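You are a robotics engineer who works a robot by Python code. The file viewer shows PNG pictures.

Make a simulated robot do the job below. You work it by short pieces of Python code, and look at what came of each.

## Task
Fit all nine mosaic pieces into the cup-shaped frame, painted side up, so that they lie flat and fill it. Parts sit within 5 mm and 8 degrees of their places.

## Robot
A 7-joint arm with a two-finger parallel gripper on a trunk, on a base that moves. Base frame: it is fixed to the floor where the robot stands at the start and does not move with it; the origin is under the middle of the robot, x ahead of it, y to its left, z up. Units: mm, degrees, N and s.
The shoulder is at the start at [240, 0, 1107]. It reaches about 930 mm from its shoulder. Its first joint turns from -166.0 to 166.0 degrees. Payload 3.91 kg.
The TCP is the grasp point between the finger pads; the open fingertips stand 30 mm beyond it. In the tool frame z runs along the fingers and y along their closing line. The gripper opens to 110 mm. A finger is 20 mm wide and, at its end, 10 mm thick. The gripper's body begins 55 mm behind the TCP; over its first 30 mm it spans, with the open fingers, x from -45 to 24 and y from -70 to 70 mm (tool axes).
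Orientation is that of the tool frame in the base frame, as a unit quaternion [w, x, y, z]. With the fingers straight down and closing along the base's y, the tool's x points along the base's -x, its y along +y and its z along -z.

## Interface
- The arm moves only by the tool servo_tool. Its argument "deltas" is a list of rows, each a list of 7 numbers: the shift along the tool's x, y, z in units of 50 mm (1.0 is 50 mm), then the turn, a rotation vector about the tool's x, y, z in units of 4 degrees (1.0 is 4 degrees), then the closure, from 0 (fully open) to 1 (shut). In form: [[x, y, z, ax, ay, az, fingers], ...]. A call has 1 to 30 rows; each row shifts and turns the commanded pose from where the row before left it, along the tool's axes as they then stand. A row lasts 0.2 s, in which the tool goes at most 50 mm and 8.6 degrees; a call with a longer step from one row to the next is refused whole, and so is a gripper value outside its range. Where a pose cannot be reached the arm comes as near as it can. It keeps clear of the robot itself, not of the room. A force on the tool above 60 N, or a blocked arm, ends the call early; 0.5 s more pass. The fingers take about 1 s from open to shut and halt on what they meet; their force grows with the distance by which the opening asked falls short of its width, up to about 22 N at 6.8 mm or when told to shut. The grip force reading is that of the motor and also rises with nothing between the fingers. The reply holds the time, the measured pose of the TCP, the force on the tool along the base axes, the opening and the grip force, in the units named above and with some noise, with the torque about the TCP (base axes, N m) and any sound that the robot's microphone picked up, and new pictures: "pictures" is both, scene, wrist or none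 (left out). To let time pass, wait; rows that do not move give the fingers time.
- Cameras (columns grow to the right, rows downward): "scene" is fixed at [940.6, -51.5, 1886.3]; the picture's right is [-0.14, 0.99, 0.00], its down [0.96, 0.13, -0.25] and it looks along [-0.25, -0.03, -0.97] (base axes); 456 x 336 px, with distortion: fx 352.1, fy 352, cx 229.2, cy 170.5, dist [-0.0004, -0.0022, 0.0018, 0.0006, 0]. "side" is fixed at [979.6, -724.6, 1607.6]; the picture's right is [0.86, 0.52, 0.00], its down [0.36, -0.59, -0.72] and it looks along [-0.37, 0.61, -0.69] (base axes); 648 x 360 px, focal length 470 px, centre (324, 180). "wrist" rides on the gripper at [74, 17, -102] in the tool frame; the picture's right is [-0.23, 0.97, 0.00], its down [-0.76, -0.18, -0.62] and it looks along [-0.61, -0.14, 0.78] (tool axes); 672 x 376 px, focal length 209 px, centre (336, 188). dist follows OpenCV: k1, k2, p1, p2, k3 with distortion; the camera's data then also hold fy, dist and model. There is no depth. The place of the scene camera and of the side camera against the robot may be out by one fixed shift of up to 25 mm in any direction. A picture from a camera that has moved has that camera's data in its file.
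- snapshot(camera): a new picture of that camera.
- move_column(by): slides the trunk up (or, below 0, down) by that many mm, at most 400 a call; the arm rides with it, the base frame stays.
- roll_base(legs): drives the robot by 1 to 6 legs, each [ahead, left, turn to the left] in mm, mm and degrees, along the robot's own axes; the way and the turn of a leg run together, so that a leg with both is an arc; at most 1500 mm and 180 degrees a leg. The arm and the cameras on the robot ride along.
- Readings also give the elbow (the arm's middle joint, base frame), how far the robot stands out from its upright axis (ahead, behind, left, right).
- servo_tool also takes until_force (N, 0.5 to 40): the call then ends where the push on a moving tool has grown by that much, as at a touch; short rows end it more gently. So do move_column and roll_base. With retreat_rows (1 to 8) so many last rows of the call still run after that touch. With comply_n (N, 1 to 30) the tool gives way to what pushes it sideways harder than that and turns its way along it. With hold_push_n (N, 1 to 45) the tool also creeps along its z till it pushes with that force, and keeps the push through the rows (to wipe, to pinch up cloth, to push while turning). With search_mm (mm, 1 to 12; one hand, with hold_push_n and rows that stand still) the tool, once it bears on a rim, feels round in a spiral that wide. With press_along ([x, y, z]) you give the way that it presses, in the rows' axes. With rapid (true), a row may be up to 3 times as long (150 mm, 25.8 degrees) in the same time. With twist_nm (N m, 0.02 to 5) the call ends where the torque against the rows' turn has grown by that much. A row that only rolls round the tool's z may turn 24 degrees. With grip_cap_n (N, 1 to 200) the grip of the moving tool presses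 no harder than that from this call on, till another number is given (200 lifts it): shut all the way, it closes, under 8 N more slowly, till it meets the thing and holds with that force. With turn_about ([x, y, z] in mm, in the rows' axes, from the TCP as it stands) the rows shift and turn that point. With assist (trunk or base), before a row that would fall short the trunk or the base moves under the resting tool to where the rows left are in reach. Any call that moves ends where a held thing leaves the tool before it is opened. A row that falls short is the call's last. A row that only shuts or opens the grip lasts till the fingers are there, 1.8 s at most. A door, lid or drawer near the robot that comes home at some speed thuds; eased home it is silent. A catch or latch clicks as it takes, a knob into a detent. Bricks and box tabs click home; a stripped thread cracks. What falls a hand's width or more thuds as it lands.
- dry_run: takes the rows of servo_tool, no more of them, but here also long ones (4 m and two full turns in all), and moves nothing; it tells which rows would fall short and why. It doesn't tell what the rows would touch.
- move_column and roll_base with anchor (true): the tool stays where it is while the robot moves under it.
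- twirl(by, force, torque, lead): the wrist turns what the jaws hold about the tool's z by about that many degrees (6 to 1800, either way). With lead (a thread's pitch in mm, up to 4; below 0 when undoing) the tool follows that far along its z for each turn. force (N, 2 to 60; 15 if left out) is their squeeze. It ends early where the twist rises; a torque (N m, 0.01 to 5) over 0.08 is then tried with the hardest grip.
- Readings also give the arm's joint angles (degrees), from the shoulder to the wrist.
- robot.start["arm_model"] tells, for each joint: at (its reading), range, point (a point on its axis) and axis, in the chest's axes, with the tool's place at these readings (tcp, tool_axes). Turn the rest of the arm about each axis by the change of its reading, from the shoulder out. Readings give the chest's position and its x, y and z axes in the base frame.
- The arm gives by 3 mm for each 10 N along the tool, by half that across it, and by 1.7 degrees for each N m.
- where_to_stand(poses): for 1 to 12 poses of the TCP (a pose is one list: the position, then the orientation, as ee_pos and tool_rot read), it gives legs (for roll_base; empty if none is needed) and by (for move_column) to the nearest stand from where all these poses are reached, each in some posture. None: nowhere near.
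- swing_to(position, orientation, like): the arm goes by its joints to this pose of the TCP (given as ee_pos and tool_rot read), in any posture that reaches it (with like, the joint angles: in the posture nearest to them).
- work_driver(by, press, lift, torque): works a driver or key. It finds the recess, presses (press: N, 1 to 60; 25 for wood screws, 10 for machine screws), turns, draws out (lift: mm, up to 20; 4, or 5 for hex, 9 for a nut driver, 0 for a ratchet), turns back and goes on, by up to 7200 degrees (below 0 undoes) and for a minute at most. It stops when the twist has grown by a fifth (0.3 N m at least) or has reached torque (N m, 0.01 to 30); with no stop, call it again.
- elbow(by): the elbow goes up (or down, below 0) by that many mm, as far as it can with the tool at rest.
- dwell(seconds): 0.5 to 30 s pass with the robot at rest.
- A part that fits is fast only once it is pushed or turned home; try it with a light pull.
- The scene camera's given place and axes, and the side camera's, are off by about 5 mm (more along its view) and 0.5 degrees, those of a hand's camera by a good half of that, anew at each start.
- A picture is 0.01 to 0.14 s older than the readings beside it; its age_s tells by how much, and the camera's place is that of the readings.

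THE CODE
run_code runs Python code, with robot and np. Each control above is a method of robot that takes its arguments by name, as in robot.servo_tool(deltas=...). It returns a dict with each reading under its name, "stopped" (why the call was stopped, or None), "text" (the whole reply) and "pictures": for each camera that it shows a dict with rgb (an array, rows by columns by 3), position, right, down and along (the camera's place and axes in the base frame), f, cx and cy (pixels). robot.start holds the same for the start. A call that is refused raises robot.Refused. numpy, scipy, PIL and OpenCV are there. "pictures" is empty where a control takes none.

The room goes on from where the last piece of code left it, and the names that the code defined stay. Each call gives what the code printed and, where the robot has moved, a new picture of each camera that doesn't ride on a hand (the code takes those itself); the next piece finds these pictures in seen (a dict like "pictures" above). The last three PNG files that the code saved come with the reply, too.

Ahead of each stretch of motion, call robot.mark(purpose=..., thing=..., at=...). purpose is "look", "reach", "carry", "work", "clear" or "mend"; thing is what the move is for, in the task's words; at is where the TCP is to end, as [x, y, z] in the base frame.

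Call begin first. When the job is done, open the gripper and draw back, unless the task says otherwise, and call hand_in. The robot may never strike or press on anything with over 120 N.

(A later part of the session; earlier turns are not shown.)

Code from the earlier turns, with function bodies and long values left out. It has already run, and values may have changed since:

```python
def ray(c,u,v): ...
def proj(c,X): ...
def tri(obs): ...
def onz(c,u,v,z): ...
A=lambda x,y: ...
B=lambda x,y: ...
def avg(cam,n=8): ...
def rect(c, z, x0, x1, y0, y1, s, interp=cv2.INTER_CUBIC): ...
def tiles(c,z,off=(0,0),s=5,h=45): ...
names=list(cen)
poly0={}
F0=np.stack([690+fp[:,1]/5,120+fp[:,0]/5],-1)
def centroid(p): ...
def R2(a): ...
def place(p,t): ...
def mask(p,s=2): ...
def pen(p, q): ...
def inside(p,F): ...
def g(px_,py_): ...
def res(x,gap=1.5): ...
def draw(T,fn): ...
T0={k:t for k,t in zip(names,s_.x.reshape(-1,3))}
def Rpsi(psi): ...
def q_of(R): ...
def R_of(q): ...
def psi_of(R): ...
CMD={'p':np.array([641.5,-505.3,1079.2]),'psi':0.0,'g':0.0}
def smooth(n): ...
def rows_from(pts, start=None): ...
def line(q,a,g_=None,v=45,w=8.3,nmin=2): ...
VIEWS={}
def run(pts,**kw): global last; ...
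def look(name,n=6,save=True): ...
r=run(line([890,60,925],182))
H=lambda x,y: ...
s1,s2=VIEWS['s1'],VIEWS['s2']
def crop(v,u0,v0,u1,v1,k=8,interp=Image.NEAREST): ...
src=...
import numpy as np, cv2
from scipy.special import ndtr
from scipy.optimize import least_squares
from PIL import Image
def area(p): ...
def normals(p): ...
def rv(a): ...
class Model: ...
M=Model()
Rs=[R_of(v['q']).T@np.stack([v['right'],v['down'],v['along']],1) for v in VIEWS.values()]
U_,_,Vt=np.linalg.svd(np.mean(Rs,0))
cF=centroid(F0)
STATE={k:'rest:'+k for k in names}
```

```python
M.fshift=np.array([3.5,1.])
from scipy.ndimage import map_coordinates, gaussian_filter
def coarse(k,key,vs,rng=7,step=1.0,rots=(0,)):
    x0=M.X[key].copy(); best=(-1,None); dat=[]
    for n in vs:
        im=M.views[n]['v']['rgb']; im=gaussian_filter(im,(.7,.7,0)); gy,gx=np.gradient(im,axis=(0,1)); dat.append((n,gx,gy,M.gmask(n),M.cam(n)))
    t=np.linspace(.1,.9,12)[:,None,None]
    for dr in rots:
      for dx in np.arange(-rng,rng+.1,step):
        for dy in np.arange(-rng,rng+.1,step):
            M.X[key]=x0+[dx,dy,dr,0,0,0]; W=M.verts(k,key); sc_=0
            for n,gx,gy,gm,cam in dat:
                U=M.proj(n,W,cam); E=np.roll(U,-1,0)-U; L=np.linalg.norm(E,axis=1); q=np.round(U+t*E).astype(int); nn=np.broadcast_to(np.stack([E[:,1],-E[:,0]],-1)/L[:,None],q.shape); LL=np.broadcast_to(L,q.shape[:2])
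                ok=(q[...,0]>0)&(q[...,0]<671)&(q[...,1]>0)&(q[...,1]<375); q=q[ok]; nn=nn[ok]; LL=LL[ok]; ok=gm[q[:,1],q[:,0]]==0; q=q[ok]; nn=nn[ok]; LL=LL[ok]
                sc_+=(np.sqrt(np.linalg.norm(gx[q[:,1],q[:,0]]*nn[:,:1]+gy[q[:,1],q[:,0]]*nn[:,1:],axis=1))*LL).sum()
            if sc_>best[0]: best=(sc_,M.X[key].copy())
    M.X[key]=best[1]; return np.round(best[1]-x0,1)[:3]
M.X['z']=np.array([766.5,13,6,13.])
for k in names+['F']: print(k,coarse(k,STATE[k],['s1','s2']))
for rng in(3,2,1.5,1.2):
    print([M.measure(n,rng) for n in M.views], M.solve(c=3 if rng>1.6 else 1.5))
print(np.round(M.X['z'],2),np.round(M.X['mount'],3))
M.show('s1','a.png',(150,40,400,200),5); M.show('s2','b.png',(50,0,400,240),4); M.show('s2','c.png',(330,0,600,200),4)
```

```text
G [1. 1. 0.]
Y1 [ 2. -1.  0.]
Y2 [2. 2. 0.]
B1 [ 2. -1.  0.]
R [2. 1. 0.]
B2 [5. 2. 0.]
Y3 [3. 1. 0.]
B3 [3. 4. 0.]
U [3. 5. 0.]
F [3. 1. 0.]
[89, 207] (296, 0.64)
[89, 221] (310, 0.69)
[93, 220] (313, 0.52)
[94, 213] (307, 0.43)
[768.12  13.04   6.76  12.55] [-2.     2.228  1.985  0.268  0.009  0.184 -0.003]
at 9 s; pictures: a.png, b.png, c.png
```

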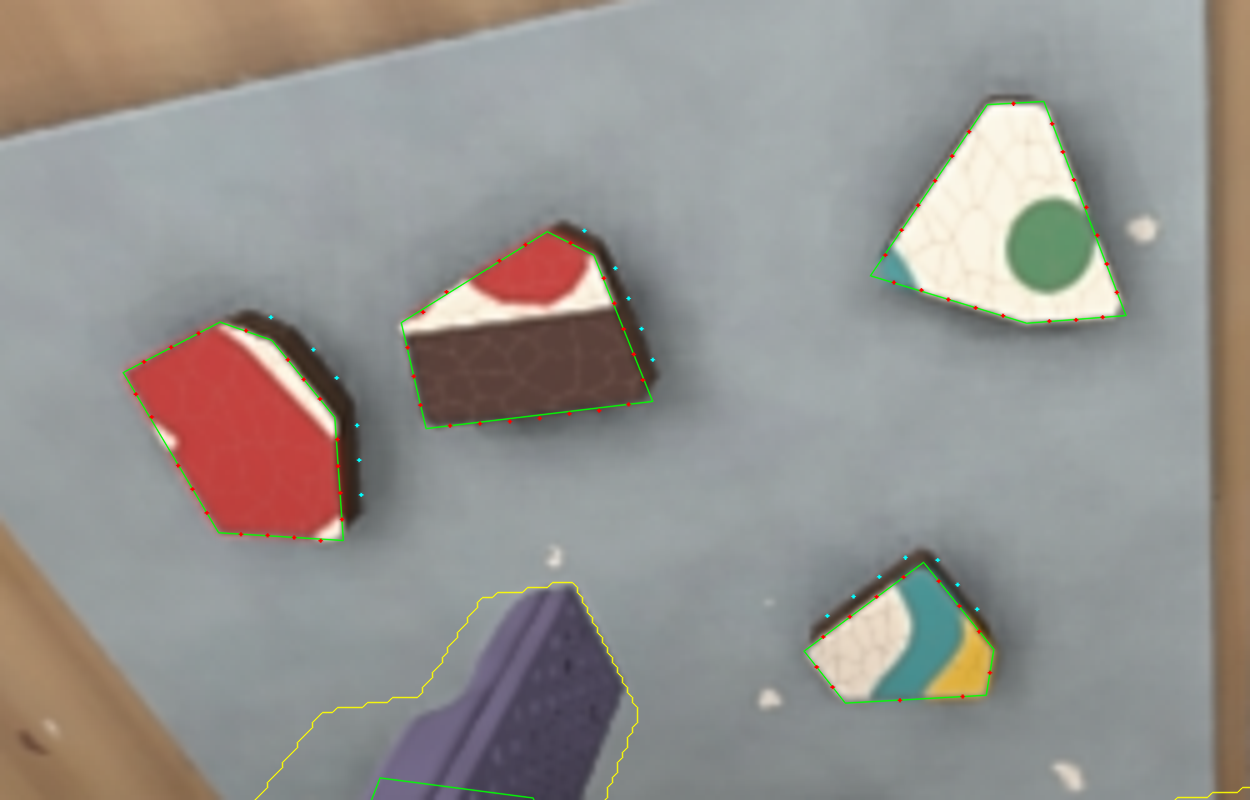

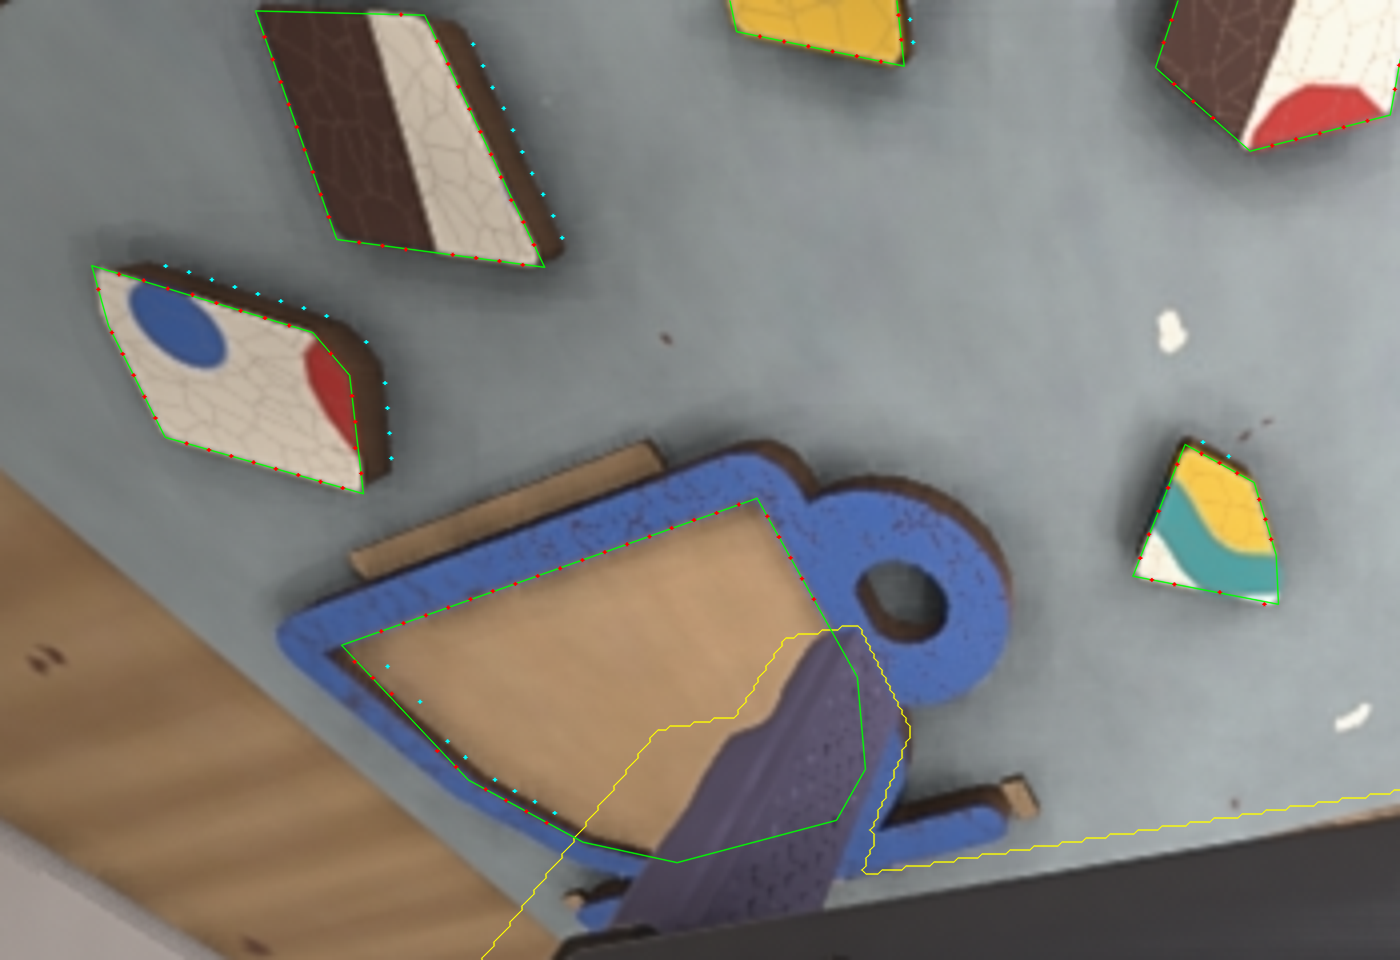

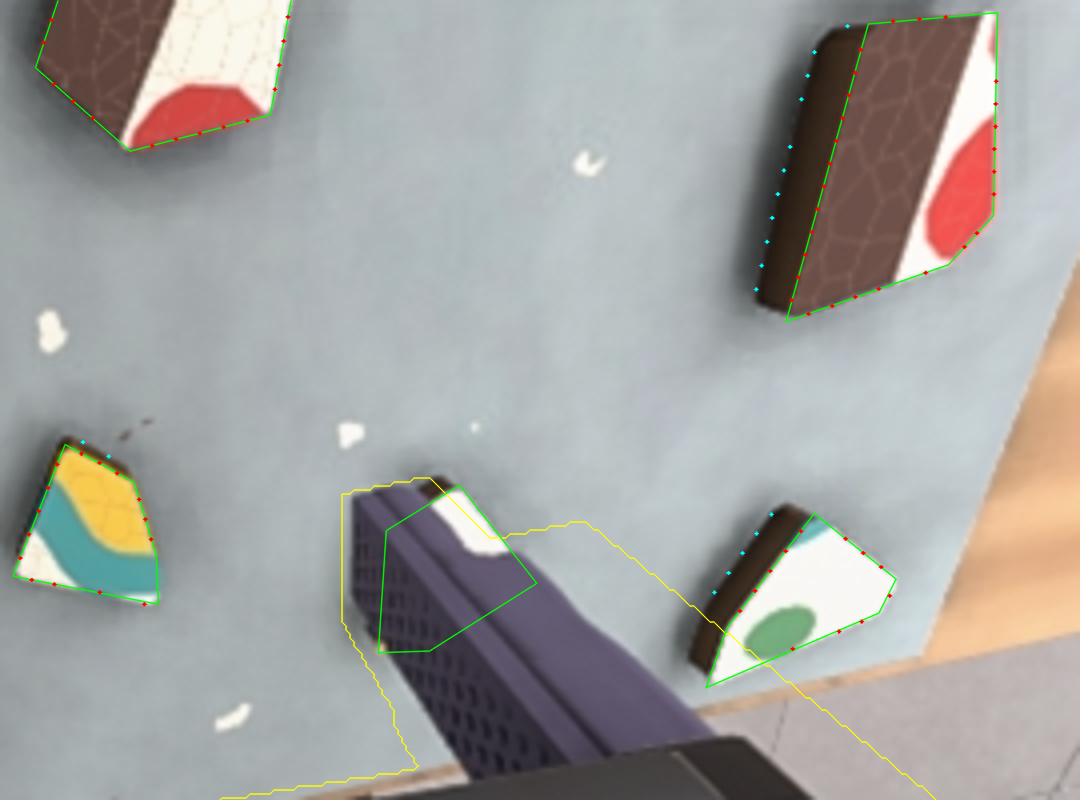

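```python
def cands(k):
    p=M.X['s:'+k]; n=normals(p); c=centroid(p); N=len(p)
    for i in range(N):
        a,b=p[i],p[(i+1)%N]; L=np.linalg.norm(b-a); e=(b-a)/L; d=-(p-a)@n[i]; j=d.argmax(); t=(p[j]-a)@e
        wedge=np.degrees(np.arccos(np.clip(-(n@n[i]),-1,1))).min()
        al=np.degrees(np.arctan2(n[i,1],n[i,0]))
        if 2<t<L-2: print(f'  {k} edge{i} L={L:.0f} vertex{j} at {t:.1f} centroid at {(c-a)@e:.1f} width {d[j]:.1f} wedge {wedge:.0f} psi_pick {(al-90)%180:.0f} psi_place {(al-90+T0[k][2])%180:.0f} edge normal placed {(al+T0[k][2])%360:.0f}')
for k in names: print(k,round(T0[k][2]),np.round(M.X['rest:'+k][:2],1),round(abs(area(M.X['s:'+k])))); cands(k)
print(sum(abs(area(M.X['s:'+k])) for k in names),area(M.X['s:F']))
crop(s1,225,150,290,215,14,Image.BICUBIC).save('a.png'); crop(s1,405,110,480,200,12,Image.BICUBIC).save('b.png')
```

```text
G 180 [ 780.6 -177.5] 1733
  G edge1 L=40 vertex4 at 12.3 centroid at 11.4 width 46.1 wedge 19 psi_pick 161 psi_place 161 edge normal placed 251
  G edge2 L=45 vertex0 at 30.9 centroid at 27.3 width 56.2 wedge 49 psi_pick 50 psi_place 50 edge normal placed 140
  G edge3 L=13 vertex1 at 9.3 centroid at 4.4 width 47.6 wedge 2 psi_pick 180 psi_place 180 edge normal placed 90
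  G edge4 L=52 vertex2 at 14.2 centroid at 20.9 width 52.1 wedge 47 psi_pick 114 psi_place 114 edge normal placed 24
Y1 16 [811.7 -61.4] 1857
  Y1 edge0 L=17 vertex3 at 6.2 centroid at 2.8 width 58.1 wedge 36 psi_pick 81 psi_place 97 edge normal placed 187
  Y1 edge1 L=45 vertex4 at 16.6 centroid at 24.2 width 48.7 wedge 36 psi_pick 1 psi_place 16 edge normal placed 106
  Y1 edge3 L=48 vertex1 at 32.9 centroid at 24.4 width 49.2 wedge 36 psi_pick 37 psi_place 52 edge normal placed 322
  Y1 edge4 L=37 vertex2 at 26.4 centroid at 21.4 width 49.8 wedge 5 psi_pick 122 psi_place 138 edge normal placed 228
Y2 222 [847.7  47.4] 1491
  Y2 edge0 L=49 vertex2 at 42.4 centroid at 27.3 width 44.2 wedge 16 psi_pick 67 psi_place 109 edge normal placed 19
  Y2 edge1 L=45 vertex0 at 7.1 centroid at 20.8 width 48.4 wedge 28 psi_pick 149 psi_place 11 edge normal placed 281
  Y2 edge2 L=24 vertex1 at 6.1 centroid at 21.8 width 44.2 wedge 16 psi_pick 51 psi_place 93 edge normal placed 183
  Y2 edge3 L=25 vertex1 at 15.6 centroid at 12.3 width 45.0 wedge 41 psi_pick 10 psi_place 52 edge normal placed 142
B1 -89 [ 903.4 -157.9] 2015
  B1 edge0 L=62 vertex3 at 13.4 centroid at 28.6 width 42.7 wedge 20 psi_pick 4 psi_place 95 edge normal placed 5
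  B1 edge1 L=27 vertex0 at 11.6 centroid at 23.5 width 60.7 wedge 17 psi_pick 83 psi_place 174 edge normal placed 264
  B1 edge2 L=46 vertex0 at 43.9 centroid at 23.1 width 44.7 wedge 20 psi_pick 24 psi_place 115 edge normal placed 205
  B1 edge4 L=37 vertex1 at 29.7 centroid at 15.9 width 61.4 wedge 17 psi_pick 100 psi_place 11 edge normal placed 101
R 20 [ 983.4 -137.5] 2309
  R edge0 L=37 vertex3 at 2.2 centroid at 13.2 width 51.3 wedge 23 psi_pick 71 psi_place 91 edge normal placed 181
  R edge1 L=34 vertex4 at 14.2 centroid at 17.2 width 59.3 wedge 17 psi_pick 173 psi_place 13 edge normal placed 103
  R edge2 L=46 vertex0 at 27.8 centroid at 24.3 width 48.2 wedge 17 psi_pick 94 psi_place 114 edge normal placed 24
  R edge3 L=32 vertex1 at 18.4 centroid at 15.7 width 59.4 wedge 27 psi_pick 20 psi_place 40 edge normal placed 310
B2 -50 [973.6   9. ] 2827
  B2 edge0 L=33 vertex3 at 16.7 centroid at 17.0 width 70.0 wedge 36 psi_pick 91 psi_place 41 edge normal placed 131
  B2 edge1 L=27 vertex4 at 3.5 centroid at 10.7 width 66.6 wedge 10 psi_pick 45 psi_place 175 edge normal placed 85
  B2 edge2 L=61 vertex0 at 13.7 centroid at 28.5 width 53.9 wedge 21 psi_pick 146 psi_place 96 edge normal placed 6
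  B2 edge3 L=36 vertex1 at 28.0 centroid at 23.1 width 66.1 wedge 10 psi_pick 55 psi_place 5 edge normal placed 275
  B2 edge4 L=50 vertex2 at 44.2 centroid at 25.4 width 55.3 wedge 21 psi_pick 166 psi_place 116 edge normal placed 206
Y3 23 [1003.1  112.4] 1693
  Y3 edge1 L=47 vertex3 at 40.1 centroid at 20.6 width 36.8 wedge 0 psi_pick 168 psi_place 11 edge normal placed 101
  Y3 edge2 L=37 vertex1 at 8.8 centroid at 22.8 width 46.3 wedge 3 psi_pick 67 psi_place 90 edge normal placed 0
B3 -62 [983.1 224. ] 1997
  B3 edge0 L=50 vertex3 at 10.7 centroid at 26.6 width 47.7 wedge 6 psi_pick 72 psi_place 10 edge normal placed 100
  B3 edge1 L=44 vertex0 at 3.1 centroid at 23.2 width 50.1 wedge 16 psi_pick 158 psi_place 96 edge normal placed 6
  B3 edge3 L=49 vertex1 at 37.9 centroid at 21.8 width 48.9 wedge 16 psi_pick 175 psi_place 113 edge normal placed 203
U 51 [943.7 307.4] 2476
  U edge0 L=50 vertex4 at 3.1 centroid at 25.5 width 45.9 wedge 1 psi_pick 60 psi_place 110 edge normal placed 200
  U edge2 L=16 vertex5 at 12.8 centroid at -3.8 width 57.1 wedge 0 psi_pick 144 psi_place 15 edge normal placed 105
  U edge4 L=11 vertex1 at 7.9 centroid at 4.7 width 65.5 wedge 30 psi_pick 7 psi_place 57 edge normal placed 327
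18398.360511661598 -18759.835170739283
at 9 s; pictures: a.png, b.png
```

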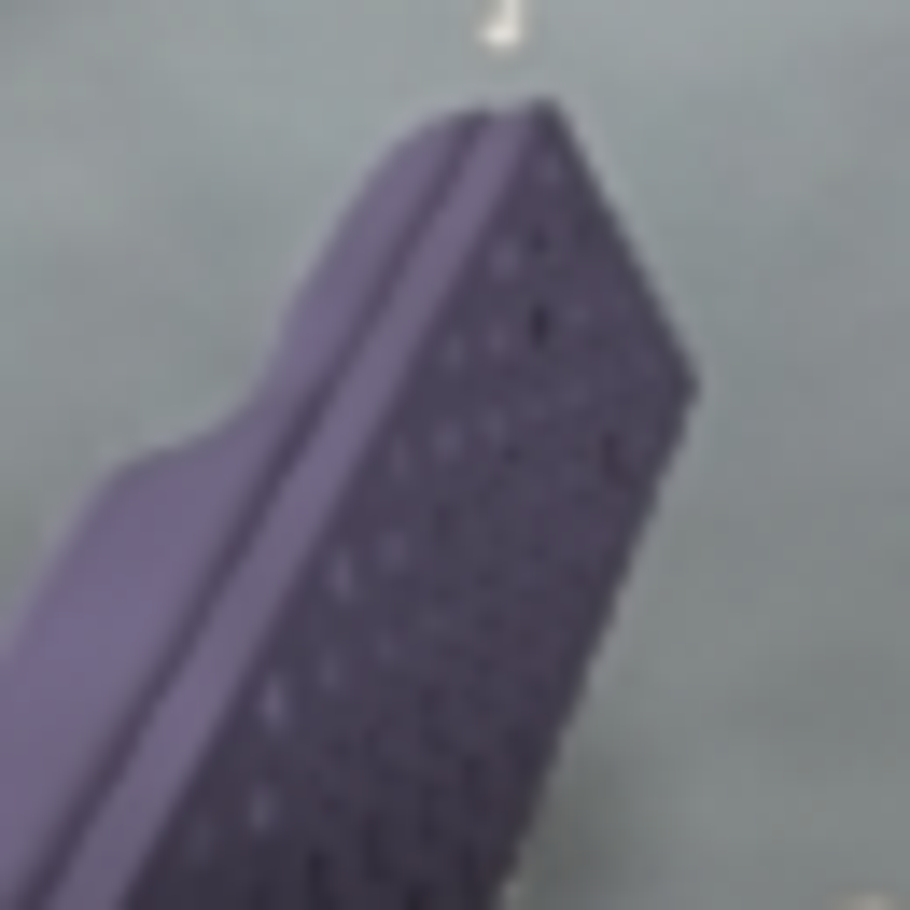

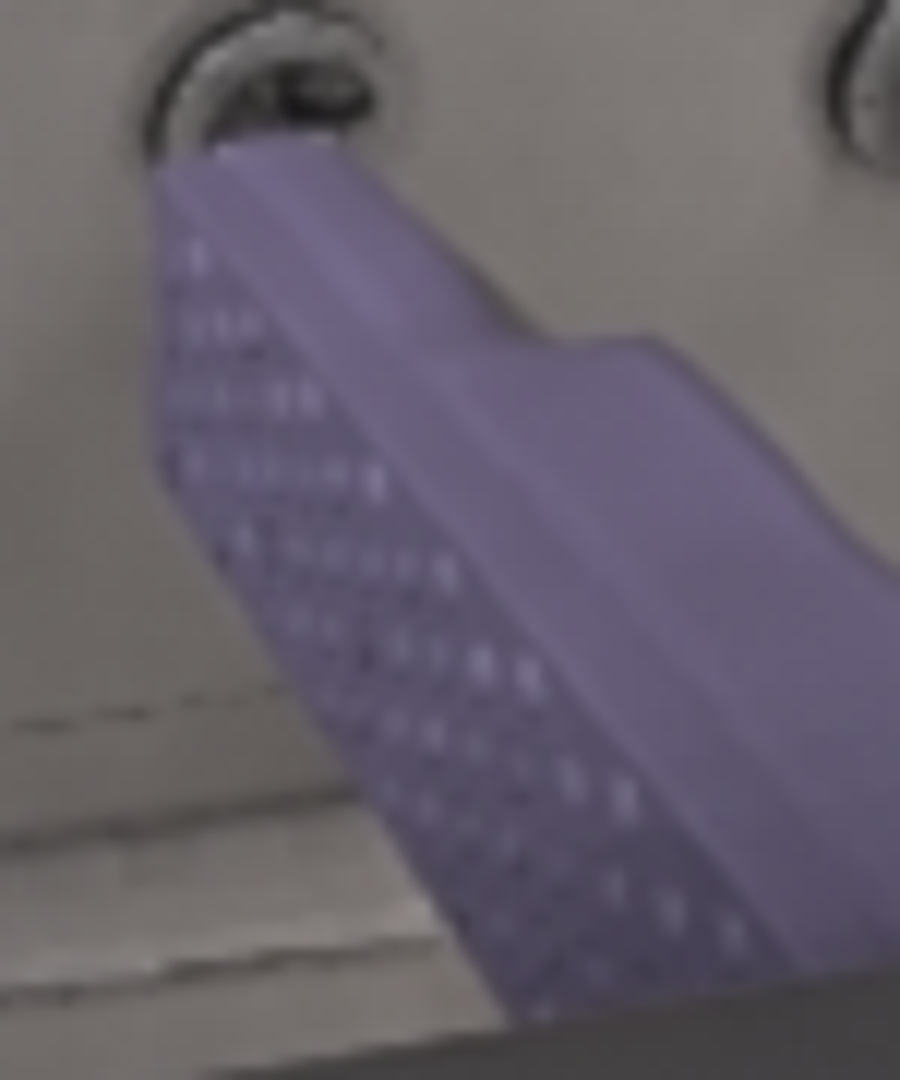

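```python
FC=[((10,-54.8,30),(263.4,156.4)),((-10,-54.8,30),(274.5,177.2)),((10,54.8,30),(417.25,123.25)),((-10,54.8,30),(417.25,148.25))]
def camtool(s): m=s.X['mount']; return s.ptc+s.Rtc@m[:3], s.Rtc@rv(m[3:6])
def projtool(s,B):
    p,R=camtool(s); Y=(np.atleast_2d(B)-p)@R; return Y[:,:2]/Y[:,2:]*209.1*(1+s.X['mount'][6])+[335.5,187.5]
def fres(s): return ((projtool(s,np.array([f[0] for f in FC],float))-np.array([f[1] for f in FC]))/.6).ravel()
def tool(s,name):
    p,R,f=s.cam(name); pc,Rc=camtool(s); Rt=R@Rc.T; return p-Rt@pc,Rt
Model.tool=tool
_vres=Model.vres
def vres(s,name):
    r=_vres(s,name)
    return np.r_[r,fres(s)] if name=='s1' else r
Model.vres=vres
print(np.round(fres(M)*.6,1)); print(M.solve()); print(np.round(fres(M)*.6,1),np.round(M.X['mount'],3),np.round(M.X['z'],2),camtool(M)[0])
def grasp(k,i,t,key=None):
    # pad flush on edge i, centred t mm along it; returns centre xy, psi mod 180, width within the pad
    W=M.verts(k,key or STATE[k])[:,:2]; n=normals(W)[i]; a=W[i]; e=W[(i+1)%len(W)]-a; e/=np.linalg.norm(e)
    S=np.concatenate([W[j]+np.outer(np.linspace(0,1,200),W[(j+1)%len(W)]-W[j]) for j in range(len(W))])
    m=abs((S-a)@e-t)<=10; w=(-(S[m]-a)@n).max()
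    return a+e*t-n*w/2,(np.degrees(np.arctan2(n[1],n[0]))-90)%180,w
c,a,w=grasp('B3',0,15); print(c,a,w)
ztop=M.X['z'][0]+M.X['z'][1]; print(ztop)
robot.mark(purpose="reach",thing="brown and white mosaic piece",at=[float(c[0]),float(c[1]),float(ztop+25)])
r=run(line([c[0]+2,c[1],ztop+30+35],a+180,g_=1-72/110)); print(r['joint angles'],r['elbow'])
v=look('h_B3')
```

```text
[-2.4  0.3 -2.1  1.4  0.1 -0.5 -0.1  1.5]
(315, 0.44)
[-0.  -0.4 -0.1  0.5  0.1 -0.5 -0.2  1. ] [-3.001e+00  3.037e+00 -3.380e-01  2.630e-01  5.400e-02  1.370e-01
 -3.000e-03] [769.4   13.09   6.97  12.78] [  72.56699548   13.58789554 -104.15539298]
[982.19393617 213.72372298] 71.99851157947643 47.887312377843166
782.4894481521778
cmd [984.2 213.7 847.5] 252.0 | ee [981.9, 212.9, 847.4] 252.18 tilt [ 0.2  -0.28] F [-0.3, 0.5, -0.2] w 72.2 0.1 stop None t 11.3
[-66.2, 92.6, 100.6, 89.2, 87.0, 79.3, -94.6] [639.7, 316.1, 1119.4]
h_B3 cam in tool [  73.8   17.4 -103.4]
at 11 s; pictures: scene, side, h_B3.png
```

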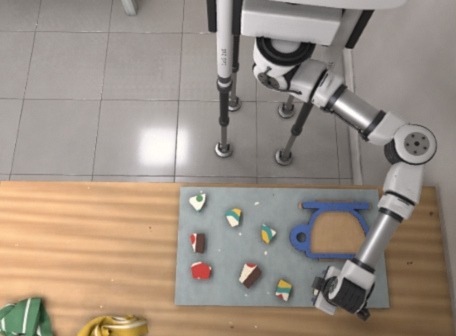

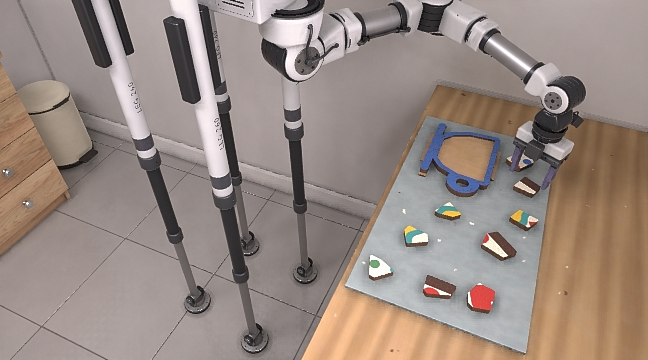

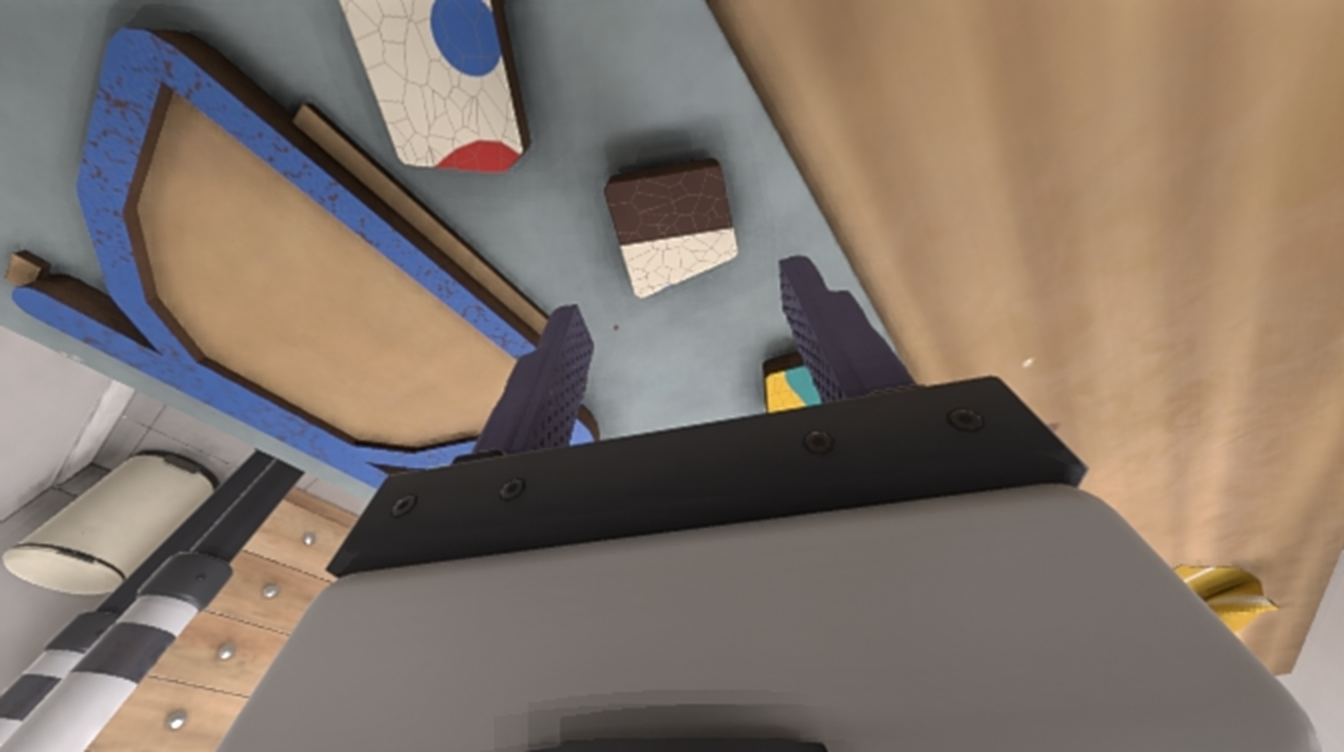

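```python
M.addview('h_B3',VIEWS['h_B3'],STATE)
# the frame's corners as read in this picture (top edge of the recess)
def backz(name,u,v,z):
    p,R,f=M.cam(name); d=R@np.array([(u-335.5)/f,(v-187.5)/f,1]); return p+d*(z-p[2])/d[2]
zr=M.X['z'][0]+M.X['z'][3]
for pt in[(163,82),(123,212),(146,303),(197,361),(357,445),(414,451)]: print(np.round(backz('h_B3',*H(*pt),zr),1))
print(np.round(M.verts('F','frame'),1))
M.show('h_B3','a.png',(0,0,420,250),3)
```

```text
[868.2 356.1 782.2]
[806.1 344.5 782.2]
[766.4 321.5 782.2]
[749.6 293.5 782.2]
[760.9 213.6 782.2]
[785.2 192.5 782.2]
[[757.6 214.3 782.2]
 [747.6 290.3 782.2]
 [765.9 322.1 782.2]
 [804.6 345.5 782.2]
 [866.5 346.6 782.2]
 [887.5 182.2 782.2]
 [820.6 178.2 782.2]
 [780.6 192.3 782.2]]
at 11 s; pictures: a.png
```

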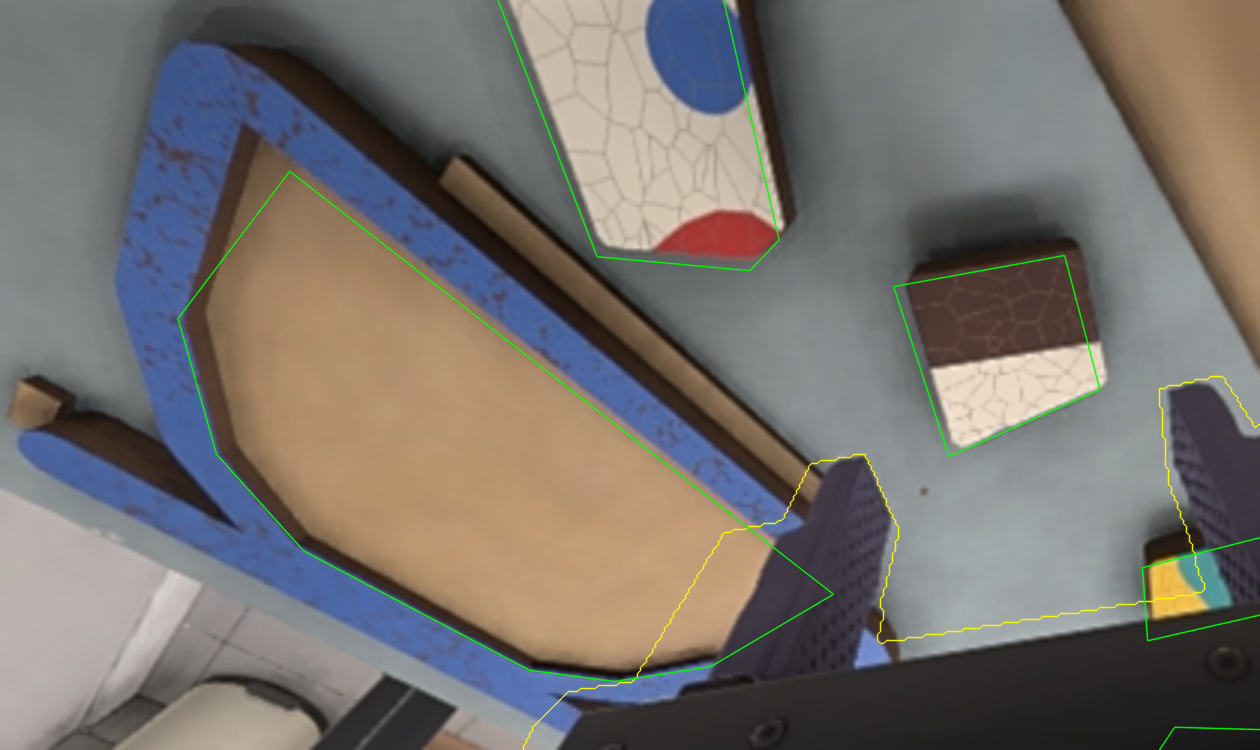

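```python
def edgescore(n,ks=None):
    V=M.views[n]
    if 'gx' not in V:
        im=gaussian_filter(V['v']['rgb'],(.7,.7,0)); V['gy'],V['gx']=np.gradient(im,axis=(0,1)); V['gm']=M.gmask(n)
    gx,gy,gm=V['gx'],V['gy'],V['gm']; cam=M.cam(n); t=np.linspace(.1,.9,14)[:,None,None]; sc_=0
    for k,key in V['inst'].items():
        if ks and k not in ks: continue
        W=M.verts(k,key)
        if (((W-cam[0])@cam[1])[:,2]<20).any(): continue
        U=M.proj(n,W,cam); E=np.roll(U,-1,0)-U; L=np.linalg.norm(E,axis=1); q=np.round(U+t*E).astype(int); nn=np.broadcast_to(np.stack([E[:,1],-E[:,0]],-1)/L[:,None],q.shape); LL=np.broadcast_to(L,q.shape[:2])
        ok=(q[...,0]>0)&(q[...,0]<671)&(q[...,1]>0)&(q[...,1]<375); q=q[ok]; nn=nn[ok]; LL=LL[ok]; ok=gm[q[:,1],q[:,0]]==0; q=q[ok]; nn=nn[ok]; LL=LL[ok]
        sc_+=(np.sqrt(np.linalg.norm(gx[q[:,1],q[:,0]]*nn[:,:1]+gy[q[:,1],q[:,0]]*nn[:,1:],axis=1))*np.minimum(LL,80)).sum()
    return sc_
import itertools
def grid(key,n,ranges,ks=None):
    x0=M.X[key].copy(); best=(-1,None)
    for d in itertools.product(*ranges):
        M.X[key]=x0+np.r_[d,np.zeros(len(x0)-len(d))]; s=edgescore(n,ks)
        if s>best[0]: best=(s,M.X[key].copy())
    M.X[key]=best[1]; return np.round(best[1]-x0,2)[:3]
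t=M.X['frame'][:2]; M.X['s:F'][4]=np.array([866,353.5])-t; M.X['s:F'][3]=np.array([804.5,343])-t
ar=lambda a,s=1.:np.arange(-a,a+1e-6,s)
print(grid('v:h_B3','h_B3',[ar(5),ar(5),ar(3)]))
M.prior['s:F']=(M.X['s:F'].copy(),M.prior['s:F'][1])
for rng in(3,3,2,1.5,1.2):
    print([M.measure(n,rng) for n in (['h_B3'] if rng==3 else M.views)], M.solve(c=3 if rng>1.6 else 1.5))
def rep():
    print('z',np.round(M.X['z'],2),np.round(M.sd.get('z',0),2),'mount',np.round(M.X['mount'],3),'camtool',np.round(camtool(M)[0],2))
    for n in M.views: 
        r=M.vres(n); print(' ',n,np.round(M.X['v:'+n],2),len(r),round(float(np.median(abs(r))*1.48),2))
rep(); print(np.round(fres(M)*.6,1))
M.show('h_B3','a.png',(0,0,420,250),3);M.show('s2','b.png',(50,0,400,240),4)
```

```text
[-4. -1. -2.]
[198] (513, 0.59)
[202] (517, 0.6)
[92, 225, 202] (527, 0.61)
[93, 227, 202] (530, 0.55)
[95, 223, 201] (527, 0.55)
z [769.04  13.12   7.62  13.21] [0.68 0.09 0.19 0.19] mount [-2.679  2.66  -0.429  0.148 -0.101  0.21  -0.005] camtool [  72.84   13.98 -103.99]
  s1 [-0.18  0.13  0.31  0.02  0.07 -0.08] 103 0.59
  s2 [ 0.81 -0.13 -0.26 -0.03 -0.08 -0.01] 223 0.47
  h_B3 [-0.65 -0.03 -0.07  0.04  0.09  0.04] 201 0.57
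[ 0.3 -0.1  0.2  0.7  0.  -0.4 -0.2  1.1]
at 11 s; pictures: a.png, b.png
```

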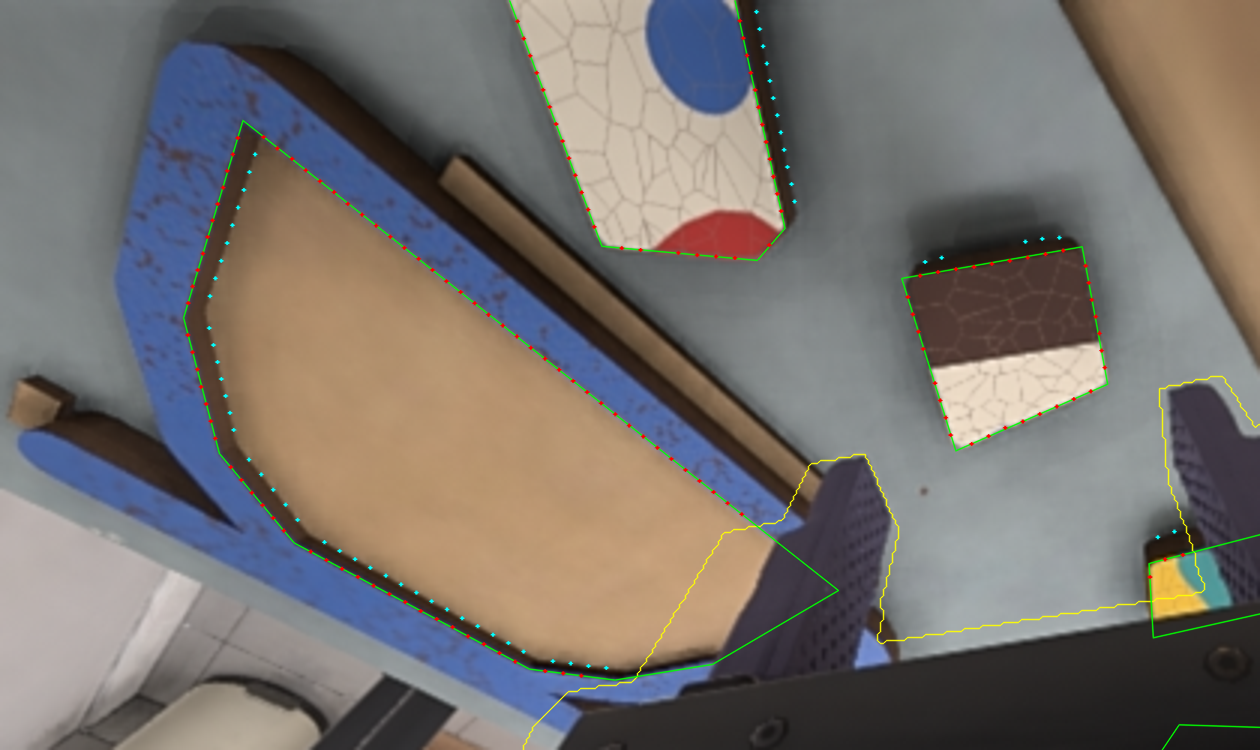

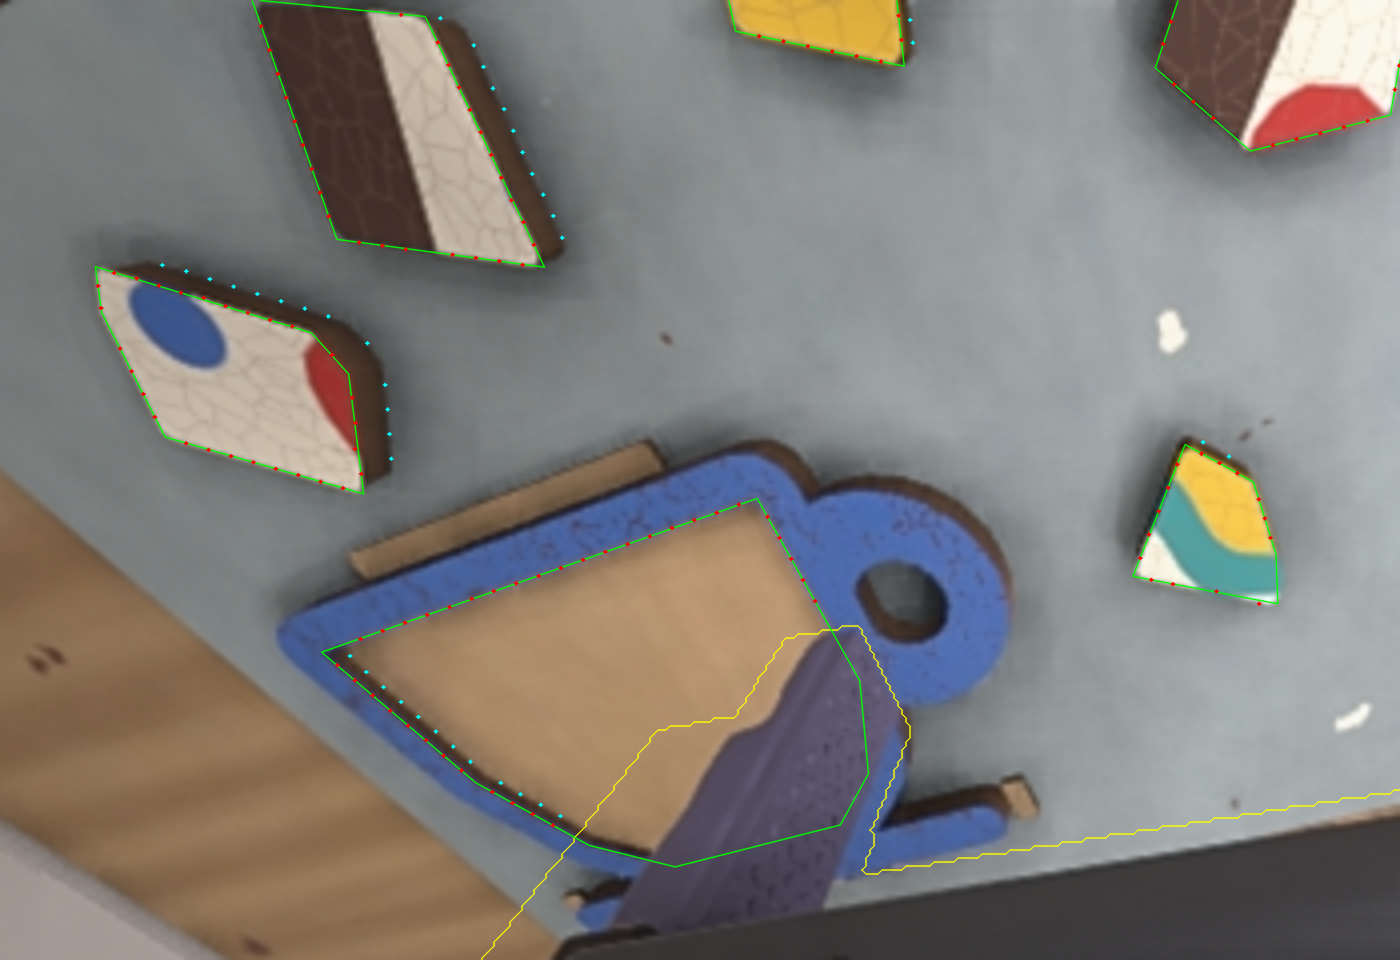

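```python
def PL(k,t): return M.X['s:'+k]@R2(t[2]).T+t[:2]
def FW(): return M.verts('F','frame')[:,:2]
TT={k:np.array([*(T0[k][:2]-cF+M.X['frame'][:2]),T0[k][2]]) for k in names}
def pairs(T):
    Q={k:PL(k,T[k]) for k in names}; Q['F']=FW()[::-1]; out=[]
    for a in names:
        for i in range(len(Q[a])):
            A,B=Q[a][i],Q[a][(i+1)%len(Q[a])]; L=np.linalg.norm(B-A); e=(B-A)/L; n=normals(Q[a])[i]
            for b in Q:
                if b==a or (b!='F' and names.index(b)<names.index(a)): continue
                for j in range(len(Q[b])):
                    C,D=Q[b][j],Q[b][(j+1)%len(Q[b])]; f=(D-C)/np.linalg.norm(D-C)
                    if e@f>-np.cos(np.radians(14)): continue
                    lo=max(0,(D-A)@e); hi=min(L,(C-A)@e)
                    if hi-lo<5: continue
                    m=A+e*(lo+hi)/2
                    if abs(np.cross(f,m-C))<6: out.append((a,i,b,j,lo/L,hi/L))
    return out
def gaps(T,PR):
    Q={k:PL(k,T[k]) for k in names}; Q['F']=FW()[::-1]; g=[]
    for a,i,b,j,lo,hi in PR:
        A,B=Q[a][i],Q[a][(i+1)%len(Q[a])]; C=Q[b][j]; n=normals(Q[b])[j]*(-1 if b=='F' else 1)
        g.append([(A+(B-A)*t-C)@n for t in(lo+.1*(hi-lo),hi-.1*(hi-lo))])
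    return np.array(g)
import warnings; warnings.filterwarnings('ignore')
def assemble(verbose=True):
    global TT,PR,GAP
    for it in range(3):
        PR=pairs(TT); isF=np.array([p[2]=='F' for p in PR])
        def f(x):
            T={k:x[3*i:3*i+3] for i,k in enumerate(names)}
            return np.r_[(gaps(T,PR)-np.where(isF,x[-1],x[-2])[:,None]).ravel(),0.05*(x[-1]-x[-2])]
        s=least_squares(f,np.r_[np.concatenate([TT[k] for k in names]),1,1],loss='soft_l1',f_scale=.3)
        TT={k:s.x[3*i:3*i+3] for i,k in enumerate(names)}; GAP=s.x[-2:]
    print('gap piece/frame',np.round(GAP,2))
    if verbose:
        for p,g_ in zip(PR,gaps(TT,PR)): print(p[:4],np.round(g_,2))
    print({k:np.round(v,1).tolist() for k,v in TT.items()})
def plan(fn,T,extra=()):
    s=6; im=np.full((170*s,210*s,3),255,np.uint8); tp=lambda p:np.round(np.stack([(p[:,1]-165)*s,(p[:,0]-735)*s],-1)*16).astype(np.int32)
    cv2.polylines(im,[tp(FW())],True,(0,0,255),1,cv2.LINE_AA,4)
    for k in T:
        q=PL(k,T[k]); cv2.polylines(im,[tp(q)],True,(0,0,0),1,cv2.LINE_AA,4); cv2.putText(im,k,tuple(int(v) for v in tp(q).mean(0)/16),0,.8,(0,0,0),2)
        m=(q+np.roll(q,-1,0))/2-normals(q)*3.5
        for i,u in enumerate(tp(m)//16): cv2.putText(im,str(i),(int(u[0])-5,int(u[1])+5),0,.5,(0,130,0),1)
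    for q in extra: cv2.polylines(im,[tp(q)],True,(255,0,0),1,cv2.LINE_AA,4)
    Image.fromarray(im).save(fn)
assemble(); plan('a.png',TT)
Fw=FW(); print(np.round(np.linalg.norm(np.roll(Fw,-1,0)-Fw,axis=1),1),np.round(np.degrees(np.arctan2(normals(Fw)[:,1],normals(Fw)[:,0])),1))
```

```text
gap piece/frame [-0.51  2.35]
('G', 0, 'F', 1) [2.05 1.89]
('G', 1, 'F', 0) [3.27 2.14]
('G', 2, 'Y1', 3) [-0.36 -0.93]
('G', 3, 'R', 4) [-0.53 -1.11]
('G', 4, 'B2', 4) [-0.7  -0.35]
('Y1', 0, 'F', 6) [2.18 2.33]
('Y1', 1, 'Y3', 3) [-0.27 -0.76]
('Y1', 2, 'R', 5) [-1.12 -0.39]
('Y1', 4, 'F', 7) [2.43 2.23]
('Y2', 0, 'U', 0) [-0.44 -1.08]
('Y2', 1, 'Y3', 1) [-0.59 -0.43]
('Y2', 2, 'F', 6) [2.32 2.07]
('Y2', 3, 'F', 5) [2.3  2.16]
('Y2', 4, 'F', 4) [3.66 1.81]
('Y2', 4, 'F', 5) [2.32 3.72]
('B1', 0, 'F', 2) [2.35 2.36]
('B1', 1, 'B2', 1) [-0.38 -0.43]
('B1', 2, 'R', 2) [-0.53 -0.41]
('B1', 3, 'U', 4) [-0.59 -0.63]
('B1', 4, 'B3', 2) [-0.33 -0.3 ]
('R', 0, 'Y3', 2) [-0.24 -0.17]
('R', 1, 'U', 5) [-0.99 -0.47]
('R', 3, 'B2', 0) [ 0.13 -0.52]
('B2', 2, 'F', 2) [2.28 2.59]
('B2', 3, 'F', 1) [3.98 2.48]
('Y3', 0, 'F', 6) [2.77 2.58]
('B3', 0, 'F', 3) [2.65 2.41]
('B3', 1, 'F', 2) [2.25 2.24]
('B3', 3, 'U', 3) [-0.82 -0.48]
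('U', 1, 'F', 4) [1.99 1.91]
('U', 2, 'F', 3) [2.41 2.43]
{'G': [818.9, 201.6, 182.6], 'Y1': [784.0, 221.8, 14.8], 'Y2': [769.6, 294.9, 226.8], 'B1': [857.1, 277.7, -86.6], 'R': [821.7, 258.8, 23.8], 'B2': [858.9, 216.4, -49.0], 'Y3': [776.5, 258.3, 27.7], 'B3': [846.3, 327.9, -61.0], 'U': [806.7, 312.5, 53.6]}
[ 80.   33.8  45.7  64.  175.8  68.7  43.4  32.3] [-173.3  146.5  120.1  100.5    7.   -86.8 -108.9 -133.3]
at 11 s; pictures: a.png
```

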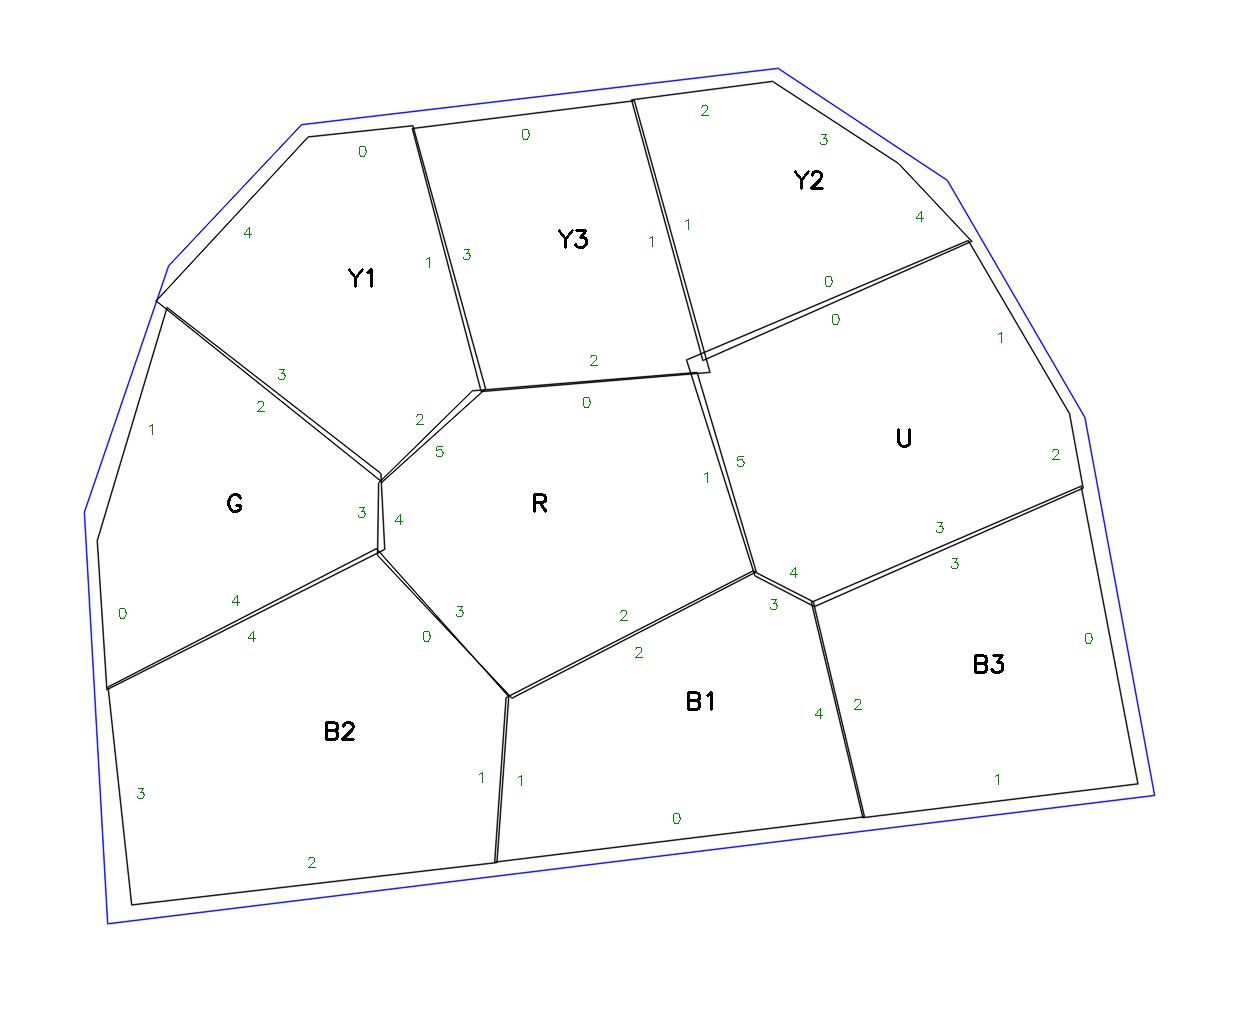

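```python
def actual(n):
    p,R=M.tool(n); ps=psi_of(R); c=M.views[n]['v']['cmd'][1]; ps=c+(ps-c+180)%360-180
    return p,ps,np.degrees(R[:2,2])
def near(a,ref): return a+180*np.round((ref-a)/180)
def ZT(): return M.X['z'][0]+M.X['z'][1]
def pick(k,i,t,hv,depth=5.5,cap=10,marg=12):
    c,a,w=grasp(k,i,t); p,ps,tl=actual(hv); a=near(a,ps)
    off=CMD['p']-p; print('actual',np.round(p,1),round(ps,2),np.round(tl,2),'off',np.round(off,2),'grasp',np.round(c,1),round(a,1),round(w,1))
    tip=np.radians(tl)*27
    q=np.r_[c-tip,ZT()-depth+30]+off
    pts=line(q,a+CMD['psi']-ps,g_=1-(w+marg)/110,v=14,nmin=4)
    pts+= [(q,pts[-1][1],pts[-1][2]),(q,pts[-1][1],1.0)]
    return run(pts,grip_cap_n=cap)
r=pick('B3',0,15,'h_B3'); v=look('g_B3')
```

```text
actual [981.3 212.7 848.7] 252.13 [ 0.09 -0.23] off [ 2.88  1.07 -1.24] grasp [984.  214.3] 251.8 47.8
cmd [986.8 215.5 805.4] 251.6 | ee [984.4, 215.8, 804.7] 251.77 tilt [-0.11  0.35] F [-1.3, -0.2, 0.2] w 47.0 9.7 stop None t 13.7
g_B3 cam in tool [  71.4   17.9 -101.6]
at 14 s; pictures: scene, side, g_B3.png
```

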